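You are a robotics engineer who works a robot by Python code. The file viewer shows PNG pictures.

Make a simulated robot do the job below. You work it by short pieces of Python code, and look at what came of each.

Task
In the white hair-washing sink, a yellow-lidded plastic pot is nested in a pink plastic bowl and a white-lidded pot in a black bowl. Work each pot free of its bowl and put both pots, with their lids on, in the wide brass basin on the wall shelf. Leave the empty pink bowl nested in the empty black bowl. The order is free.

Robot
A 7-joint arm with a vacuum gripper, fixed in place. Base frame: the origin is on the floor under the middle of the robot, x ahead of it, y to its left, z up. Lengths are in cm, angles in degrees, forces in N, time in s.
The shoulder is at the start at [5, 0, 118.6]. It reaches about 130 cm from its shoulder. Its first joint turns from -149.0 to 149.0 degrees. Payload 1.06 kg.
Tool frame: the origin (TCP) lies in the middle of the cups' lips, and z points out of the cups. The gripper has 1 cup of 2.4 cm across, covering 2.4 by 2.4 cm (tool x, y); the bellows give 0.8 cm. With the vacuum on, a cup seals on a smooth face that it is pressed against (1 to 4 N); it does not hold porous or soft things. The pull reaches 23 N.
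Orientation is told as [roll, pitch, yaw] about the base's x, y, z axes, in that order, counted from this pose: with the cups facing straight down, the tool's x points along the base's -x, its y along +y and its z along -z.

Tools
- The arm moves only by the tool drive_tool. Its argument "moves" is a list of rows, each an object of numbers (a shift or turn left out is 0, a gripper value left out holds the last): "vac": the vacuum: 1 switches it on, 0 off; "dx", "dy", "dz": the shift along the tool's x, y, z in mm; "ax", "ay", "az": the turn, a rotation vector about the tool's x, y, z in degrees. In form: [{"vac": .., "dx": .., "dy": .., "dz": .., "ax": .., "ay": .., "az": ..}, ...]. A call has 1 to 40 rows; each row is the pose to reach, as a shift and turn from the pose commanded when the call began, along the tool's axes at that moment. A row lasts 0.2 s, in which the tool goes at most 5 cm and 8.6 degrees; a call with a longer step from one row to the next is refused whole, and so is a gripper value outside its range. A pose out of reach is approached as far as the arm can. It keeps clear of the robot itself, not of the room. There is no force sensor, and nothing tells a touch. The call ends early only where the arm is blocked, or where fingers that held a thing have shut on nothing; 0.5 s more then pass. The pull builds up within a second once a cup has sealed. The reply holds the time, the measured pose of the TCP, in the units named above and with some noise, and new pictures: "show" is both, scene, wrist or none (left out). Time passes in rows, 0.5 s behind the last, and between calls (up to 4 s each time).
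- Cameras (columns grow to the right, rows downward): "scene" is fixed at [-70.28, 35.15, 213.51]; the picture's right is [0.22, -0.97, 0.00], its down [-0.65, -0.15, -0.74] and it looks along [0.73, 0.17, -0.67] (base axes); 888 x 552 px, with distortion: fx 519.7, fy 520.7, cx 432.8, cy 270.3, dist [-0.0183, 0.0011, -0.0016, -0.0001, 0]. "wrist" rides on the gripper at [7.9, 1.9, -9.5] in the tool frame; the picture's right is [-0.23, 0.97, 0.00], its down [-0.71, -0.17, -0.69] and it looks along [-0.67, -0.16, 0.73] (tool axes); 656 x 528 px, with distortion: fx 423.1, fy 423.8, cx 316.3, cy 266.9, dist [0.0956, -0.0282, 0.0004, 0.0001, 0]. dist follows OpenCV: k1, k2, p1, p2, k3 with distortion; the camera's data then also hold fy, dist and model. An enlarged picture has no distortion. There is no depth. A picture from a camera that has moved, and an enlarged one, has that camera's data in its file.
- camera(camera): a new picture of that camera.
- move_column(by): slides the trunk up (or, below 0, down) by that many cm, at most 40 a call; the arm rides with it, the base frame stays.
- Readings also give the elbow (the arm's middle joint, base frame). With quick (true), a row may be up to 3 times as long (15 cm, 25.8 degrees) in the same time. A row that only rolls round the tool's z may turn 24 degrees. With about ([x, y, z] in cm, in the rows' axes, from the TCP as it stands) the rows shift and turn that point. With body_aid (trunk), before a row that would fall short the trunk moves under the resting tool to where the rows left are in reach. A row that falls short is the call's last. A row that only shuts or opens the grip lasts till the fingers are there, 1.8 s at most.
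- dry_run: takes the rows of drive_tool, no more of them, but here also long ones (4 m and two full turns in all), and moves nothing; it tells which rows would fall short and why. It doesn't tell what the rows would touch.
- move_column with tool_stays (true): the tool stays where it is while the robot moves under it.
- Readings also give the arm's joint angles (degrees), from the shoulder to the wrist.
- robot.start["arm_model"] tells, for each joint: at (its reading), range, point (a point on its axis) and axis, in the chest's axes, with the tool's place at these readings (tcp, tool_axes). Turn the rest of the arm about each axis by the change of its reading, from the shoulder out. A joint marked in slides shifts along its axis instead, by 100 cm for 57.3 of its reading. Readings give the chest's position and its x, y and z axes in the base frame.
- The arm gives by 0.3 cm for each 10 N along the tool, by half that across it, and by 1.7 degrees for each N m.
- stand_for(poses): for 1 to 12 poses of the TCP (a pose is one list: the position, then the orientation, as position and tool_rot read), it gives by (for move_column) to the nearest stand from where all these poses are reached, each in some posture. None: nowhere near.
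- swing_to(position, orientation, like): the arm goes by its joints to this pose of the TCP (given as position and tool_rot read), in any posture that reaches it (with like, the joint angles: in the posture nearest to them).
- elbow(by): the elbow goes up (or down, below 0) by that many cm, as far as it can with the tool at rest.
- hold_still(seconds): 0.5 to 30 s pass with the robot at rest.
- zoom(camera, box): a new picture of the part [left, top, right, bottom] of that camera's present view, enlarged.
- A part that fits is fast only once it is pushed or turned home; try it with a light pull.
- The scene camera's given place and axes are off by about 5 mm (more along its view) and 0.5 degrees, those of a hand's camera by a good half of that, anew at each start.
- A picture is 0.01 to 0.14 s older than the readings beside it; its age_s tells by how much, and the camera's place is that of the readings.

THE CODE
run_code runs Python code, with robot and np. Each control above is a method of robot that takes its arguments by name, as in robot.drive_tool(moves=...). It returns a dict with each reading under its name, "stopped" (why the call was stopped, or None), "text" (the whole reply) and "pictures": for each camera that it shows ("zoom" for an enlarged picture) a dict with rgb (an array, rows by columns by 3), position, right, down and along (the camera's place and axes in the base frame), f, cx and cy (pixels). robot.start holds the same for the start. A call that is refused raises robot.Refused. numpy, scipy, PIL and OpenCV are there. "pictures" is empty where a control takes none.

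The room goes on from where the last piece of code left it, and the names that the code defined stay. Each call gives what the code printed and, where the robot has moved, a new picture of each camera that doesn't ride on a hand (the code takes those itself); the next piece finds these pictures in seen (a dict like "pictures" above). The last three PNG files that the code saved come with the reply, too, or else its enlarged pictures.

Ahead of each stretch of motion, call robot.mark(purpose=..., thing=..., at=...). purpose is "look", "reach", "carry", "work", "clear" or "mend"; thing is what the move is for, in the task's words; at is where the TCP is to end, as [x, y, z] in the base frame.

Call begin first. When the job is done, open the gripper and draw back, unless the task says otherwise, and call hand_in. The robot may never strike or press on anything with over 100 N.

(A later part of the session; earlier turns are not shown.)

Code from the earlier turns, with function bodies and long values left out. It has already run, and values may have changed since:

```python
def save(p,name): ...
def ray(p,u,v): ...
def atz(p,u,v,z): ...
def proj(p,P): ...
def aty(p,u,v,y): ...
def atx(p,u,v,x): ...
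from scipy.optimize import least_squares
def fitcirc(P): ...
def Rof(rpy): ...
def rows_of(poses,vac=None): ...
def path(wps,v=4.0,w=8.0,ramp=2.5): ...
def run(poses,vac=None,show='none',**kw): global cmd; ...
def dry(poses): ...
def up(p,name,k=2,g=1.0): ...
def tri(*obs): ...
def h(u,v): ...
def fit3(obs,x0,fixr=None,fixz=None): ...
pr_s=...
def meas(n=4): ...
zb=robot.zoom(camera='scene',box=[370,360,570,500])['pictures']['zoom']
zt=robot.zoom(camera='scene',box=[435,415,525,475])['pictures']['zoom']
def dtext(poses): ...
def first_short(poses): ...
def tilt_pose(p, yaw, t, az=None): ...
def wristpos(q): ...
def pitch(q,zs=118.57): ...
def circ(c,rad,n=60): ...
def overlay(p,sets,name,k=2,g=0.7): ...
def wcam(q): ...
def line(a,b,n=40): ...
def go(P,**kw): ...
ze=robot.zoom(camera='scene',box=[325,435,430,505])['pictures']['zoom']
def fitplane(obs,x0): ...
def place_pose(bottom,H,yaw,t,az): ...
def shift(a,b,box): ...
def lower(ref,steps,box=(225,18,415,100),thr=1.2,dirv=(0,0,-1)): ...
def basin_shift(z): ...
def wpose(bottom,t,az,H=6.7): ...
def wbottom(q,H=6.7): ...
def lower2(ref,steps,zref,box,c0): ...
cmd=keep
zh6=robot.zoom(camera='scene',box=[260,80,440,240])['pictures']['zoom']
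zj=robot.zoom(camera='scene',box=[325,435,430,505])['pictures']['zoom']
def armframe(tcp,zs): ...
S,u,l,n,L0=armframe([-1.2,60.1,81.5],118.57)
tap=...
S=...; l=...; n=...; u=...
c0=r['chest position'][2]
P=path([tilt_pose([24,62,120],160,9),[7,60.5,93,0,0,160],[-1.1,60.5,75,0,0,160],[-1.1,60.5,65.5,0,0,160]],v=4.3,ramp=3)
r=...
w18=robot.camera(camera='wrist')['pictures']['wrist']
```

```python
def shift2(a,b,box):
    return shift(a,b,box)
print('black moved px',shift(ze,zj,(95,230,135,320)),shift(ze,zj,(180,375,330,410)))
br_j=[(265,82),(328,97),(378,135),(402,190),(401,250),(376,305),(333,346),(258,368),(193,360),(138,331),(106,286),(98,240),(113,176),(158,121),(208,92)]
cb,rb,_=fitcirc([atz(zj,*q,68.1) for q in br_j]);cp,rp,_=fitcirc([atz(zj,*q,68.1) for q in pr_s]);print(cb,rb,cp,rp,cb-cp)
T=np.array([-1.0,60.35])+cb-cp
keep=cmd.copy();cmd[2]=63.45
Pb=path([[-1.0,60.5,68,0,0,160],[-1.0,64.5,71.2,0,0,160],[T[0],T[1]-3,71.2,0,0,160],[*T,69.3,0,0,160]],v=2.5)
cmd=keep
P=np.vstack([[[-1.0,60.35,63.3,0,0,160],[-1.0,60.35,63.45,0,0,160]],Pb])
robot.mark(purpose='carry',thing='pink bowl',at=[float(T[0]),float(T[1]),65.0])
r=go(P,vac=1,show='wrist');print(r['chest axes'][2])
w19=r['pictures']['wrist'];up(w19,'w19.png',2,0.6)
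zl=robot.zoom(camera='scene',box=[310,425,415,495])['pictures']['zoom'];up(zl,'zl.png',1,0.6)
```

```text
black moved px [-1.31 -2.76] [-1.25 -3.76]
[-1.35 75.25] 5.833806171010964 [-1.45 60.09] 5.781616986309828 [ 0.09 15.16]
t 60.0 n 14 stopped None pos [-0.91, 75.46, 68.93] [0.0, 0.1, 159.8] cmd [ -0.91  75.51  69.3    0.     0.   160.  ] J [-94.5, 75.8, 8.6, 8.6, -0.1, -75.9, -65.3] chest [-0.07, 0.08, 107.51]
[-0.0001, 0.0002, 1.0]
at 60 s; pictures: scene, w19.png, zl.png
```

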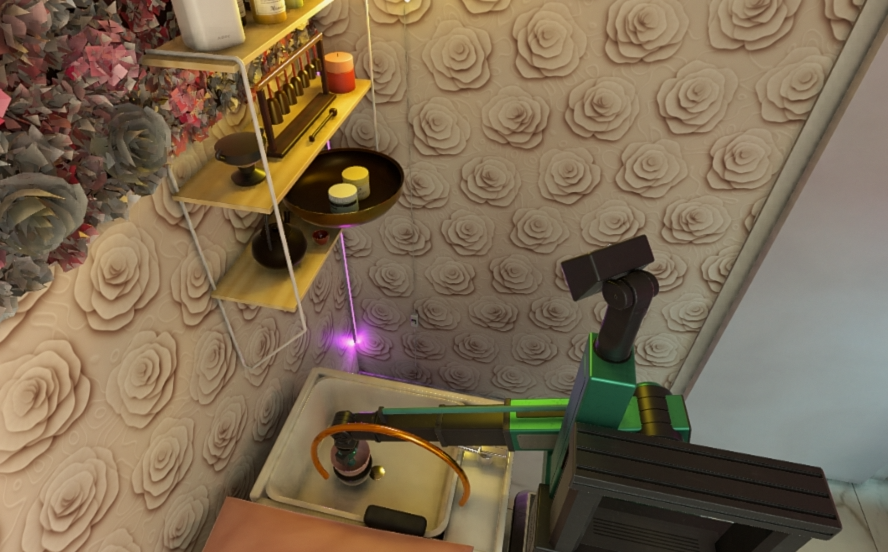

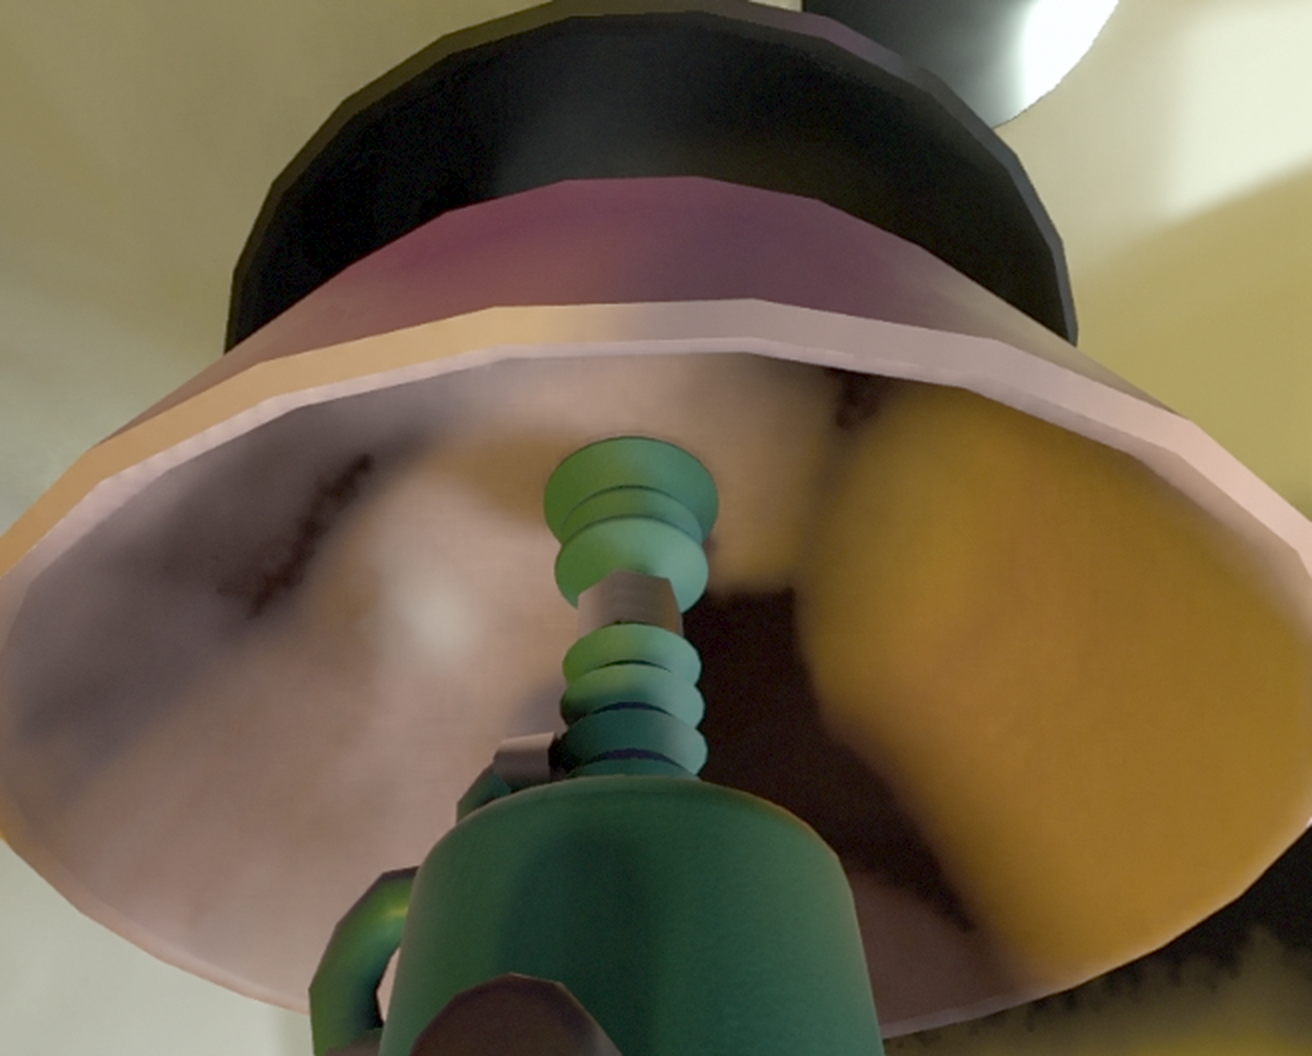

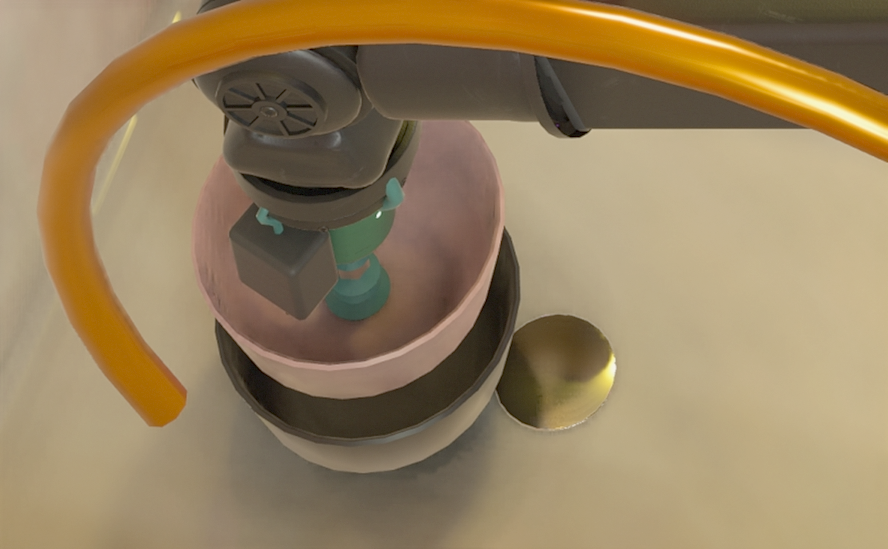

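```python
r=go(path([[*T,66.3,0,0,160]],v=1.2,ramp=2),vac=1,show='wrist');print(r['chest axes'][2],shift(w19,r['pictures']['wrist'],(120,70,540,200)))
for z in (65.8,65.35,64.95,64.55,64.2,63.9,63.6):
    if r['chest axes'][2][1]<=-0.0001: break
    r=go(np.array([[*T,(z+cmd[2])/2,0,0,160],[*T,z,0,0,160]]),vac=1,show='wrist');print(r['chest axes'][2],shift(w19,r['pictures']['wrist'],(120,70,540,200)))
up(r['pictures']['wrist'],'w20.png',1,0.6)
zm=robot.zoom(camera='scene',box=[310,425,415,495])['pictures']['zoom'];up(zm,'zm.png',1,0.6)
```

```text
t 61.5 n 5 stopped None pos [-0.84, 75.51, 66.24] [-0.1, 0.1, 159.8] cmd [ -0.91  75.51  66.3    0.     0.   160.  ] J [-94.5, 73.8, 8.8, 8.8, -0.1, -73.8, -65.2] chest [-0.07, 0.07, 107.51]
[-0.0001, 0.0001, 1.0] [ 0.81 -0.45]
t 62.2 n 2 stopped None pos [-1.01, 75.46, 65.58] [-0.1, 0.1, 159.8] cmd [ -0.91  75.51  65.8    0.     0.   160.  ] J [-94.5, 73.4, 8.9, 8.9, -0.1, -73.4, -65.2] chest [-0.07, 0.07, 107.51]
[-0.0001, 0.0001, 1.0] [ 0.77 -0.89]
t 63.0 n 2 stopped None pos [-1.06, 75.64, 65.07] [0.0, 0.1, 159.8] cmd [ -0.91  75.51  65.35   0.     0.   160.  ] J [-94.6, 73.1, 8.9, 8.9, -0.1, -73.0, -65.2] chest [-0.07, 0.07, 107.51]
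[-0.0001, 0.0001, 1.0] [ 1.01 -0.64]
t 63.7 n 2 stopped None pos [-1.0, 75.54, 64.74] [0.0, 0.1, 159.8] cmd [ -0.91  75.51  64.95   0.     0.   160.  ] J [-94.6, 72.8, 9.0, 9.0, -0.1, -72.8, -65.2] chest [-0.07, 0.07, 107.51]
[-0.0001, 0.0001, 1.0] [ 2.67 -0.99]
t 64.4 n 2 stopped None pos [-0.9, 75.51, 64.5] [-0.1, 0.0, 159.8] cmd [ -0.91  75.51  64.55   0.     0.   160.  ] J [-94.6, 72.7, 9.0, 9.0, -0.1, -72.7, -65.2] chest [-0.11, -0.15, 107.58]
[-0.0001, -0.0005, 1.0] [1.76 1.19]
at 64 s; pictures: scene, w20.png, zm.png
```

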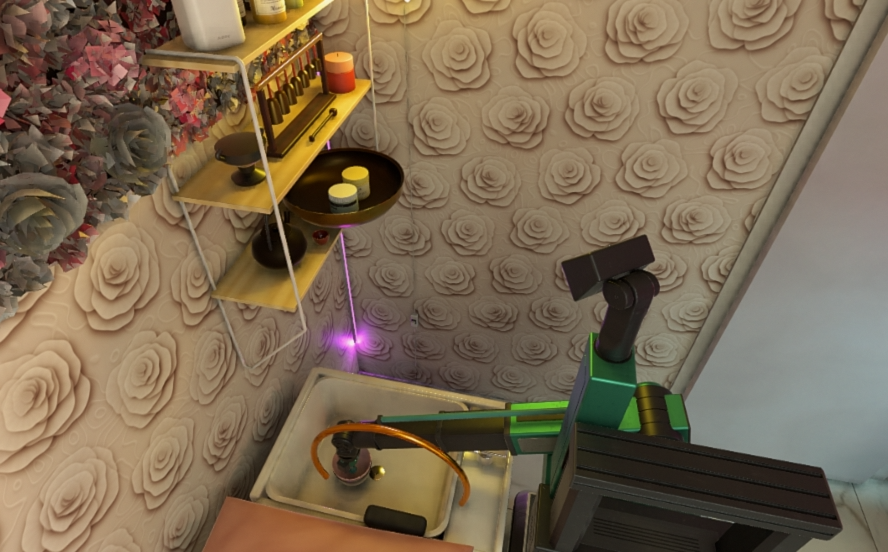

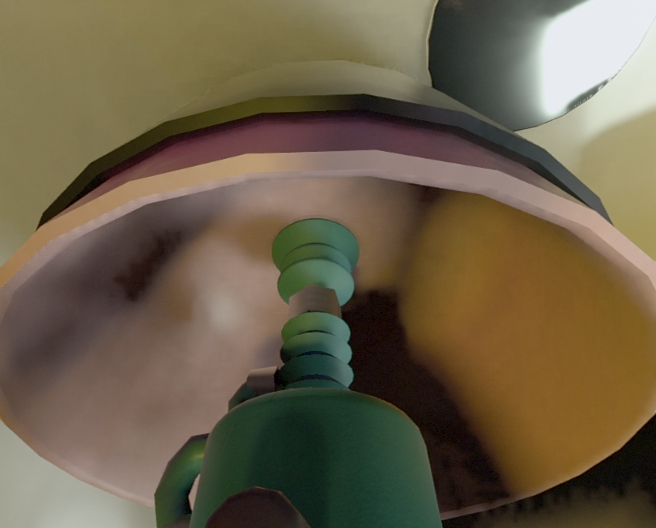

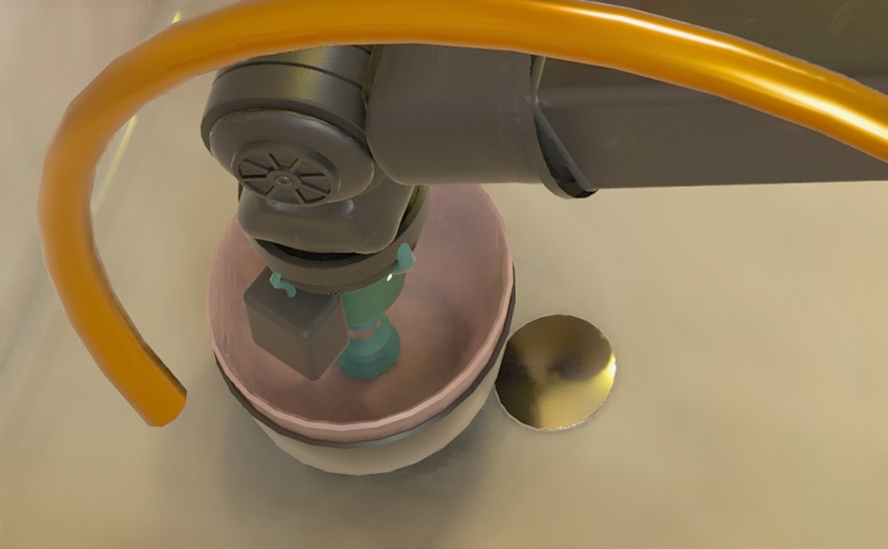

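```python
q0=cmd.copy();q0[2]=64.7
keep=cmd.copy();cmd=q0.copy()
Pb=path([[*T,73,0,0,160],[9,69,91,0,0,160]],v=4.0,ramp=3)
cmd=keep
robot.mark(purpose='clear',thing='pink bowl',at=[9,69,91])
r=go(np.vstack([[q0]*4,Pb]),vac=0,show='wrist')
up(r['pictures']['wrist'],'w21.png',1,0.7)
zn=robot.zoom(camera='scene',box=[295,400,530,540])['pictures']['zoom'];up(zn,'zn.png',1,0.7)
zo=robot.zoom(camera='scene',box=[260,80,440,240])['pictures']['zoom'];up(zo,'zo.png',1,0.55);print(basin_shift(zo),shift(zh6,zo,(365,290,520,455)))
```

```text
t 67.9 n 15 stopped None pos [9.07, 68.67, 90.86] [-0.1, 0.0, 159.8] cmd [  9.  69.  91.   0.   0. 160.] J [-86.6, 92.2, 6.0, 6.0, 0.0, -92.1, -73.1] chest [0.06, 0.05, 107.54]
(array([ 0.03, -0.02]), array([ 0.05, -0.08]), array([0.04, 0.01])) [ 0. -0.]
at 68 s; pictures: scene, w21.png, zn.png, zo.png
```

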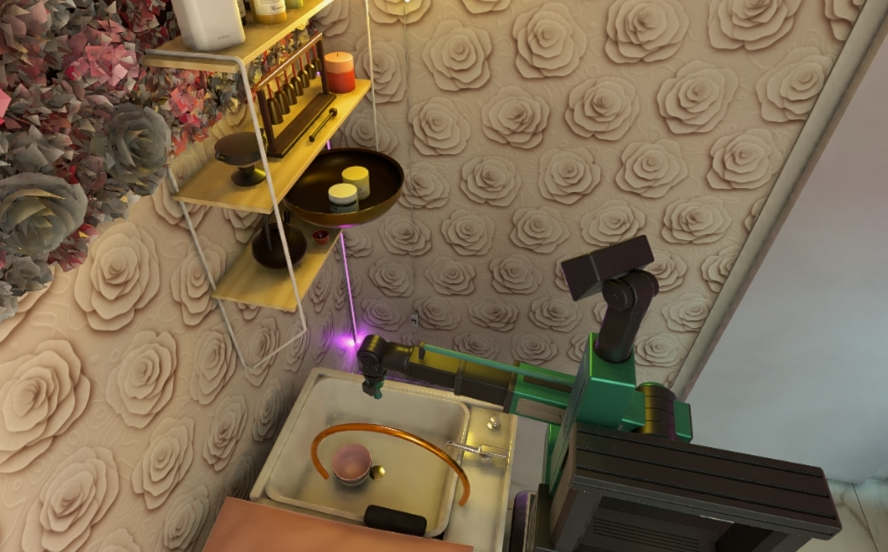

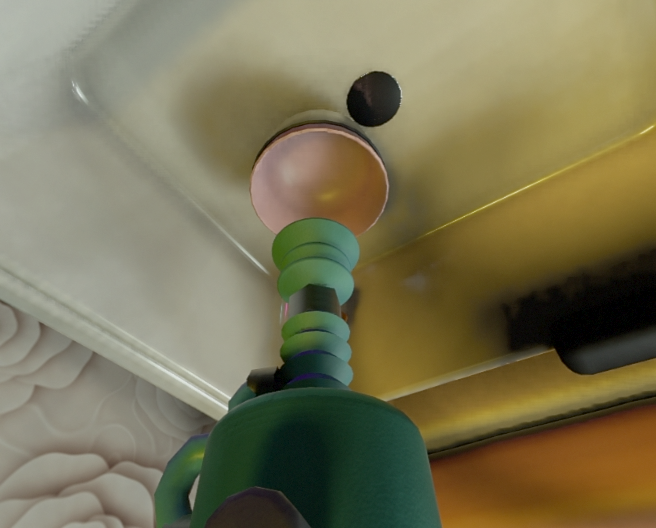

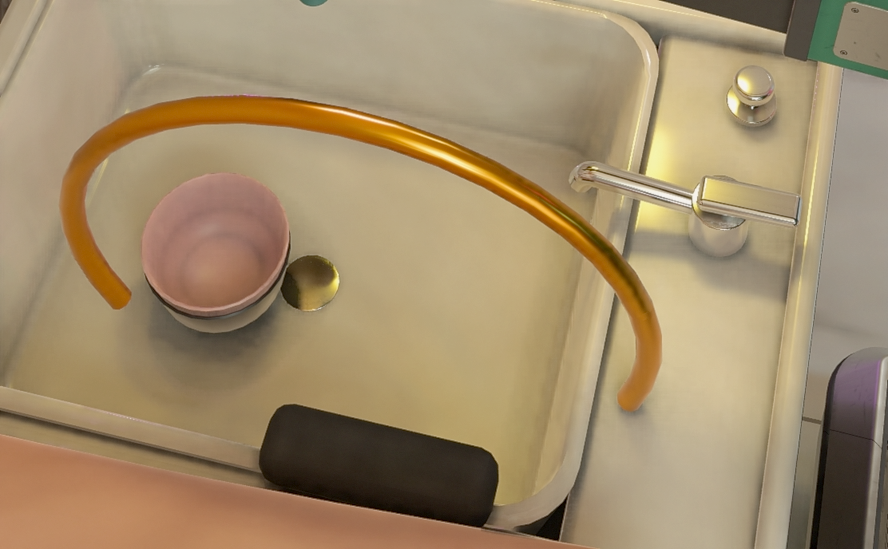

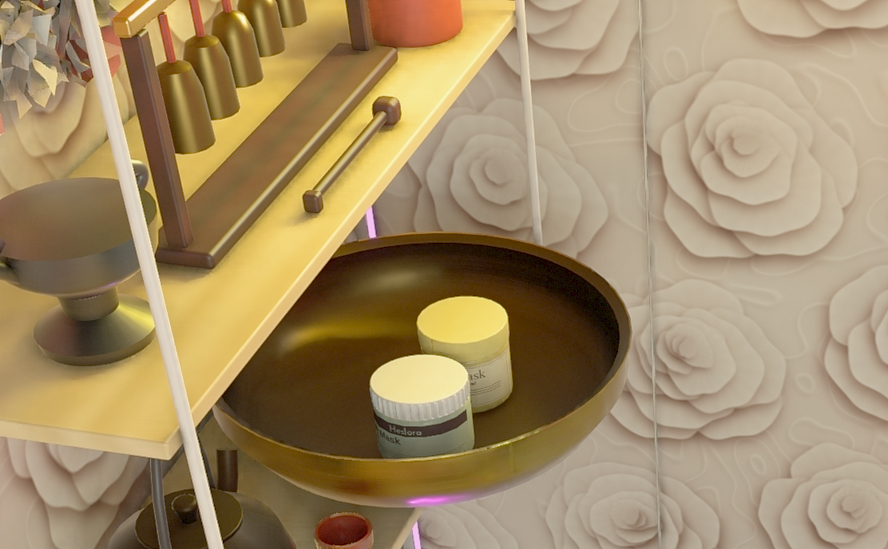

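Request:
hand_in()

```text
Handed in.
```

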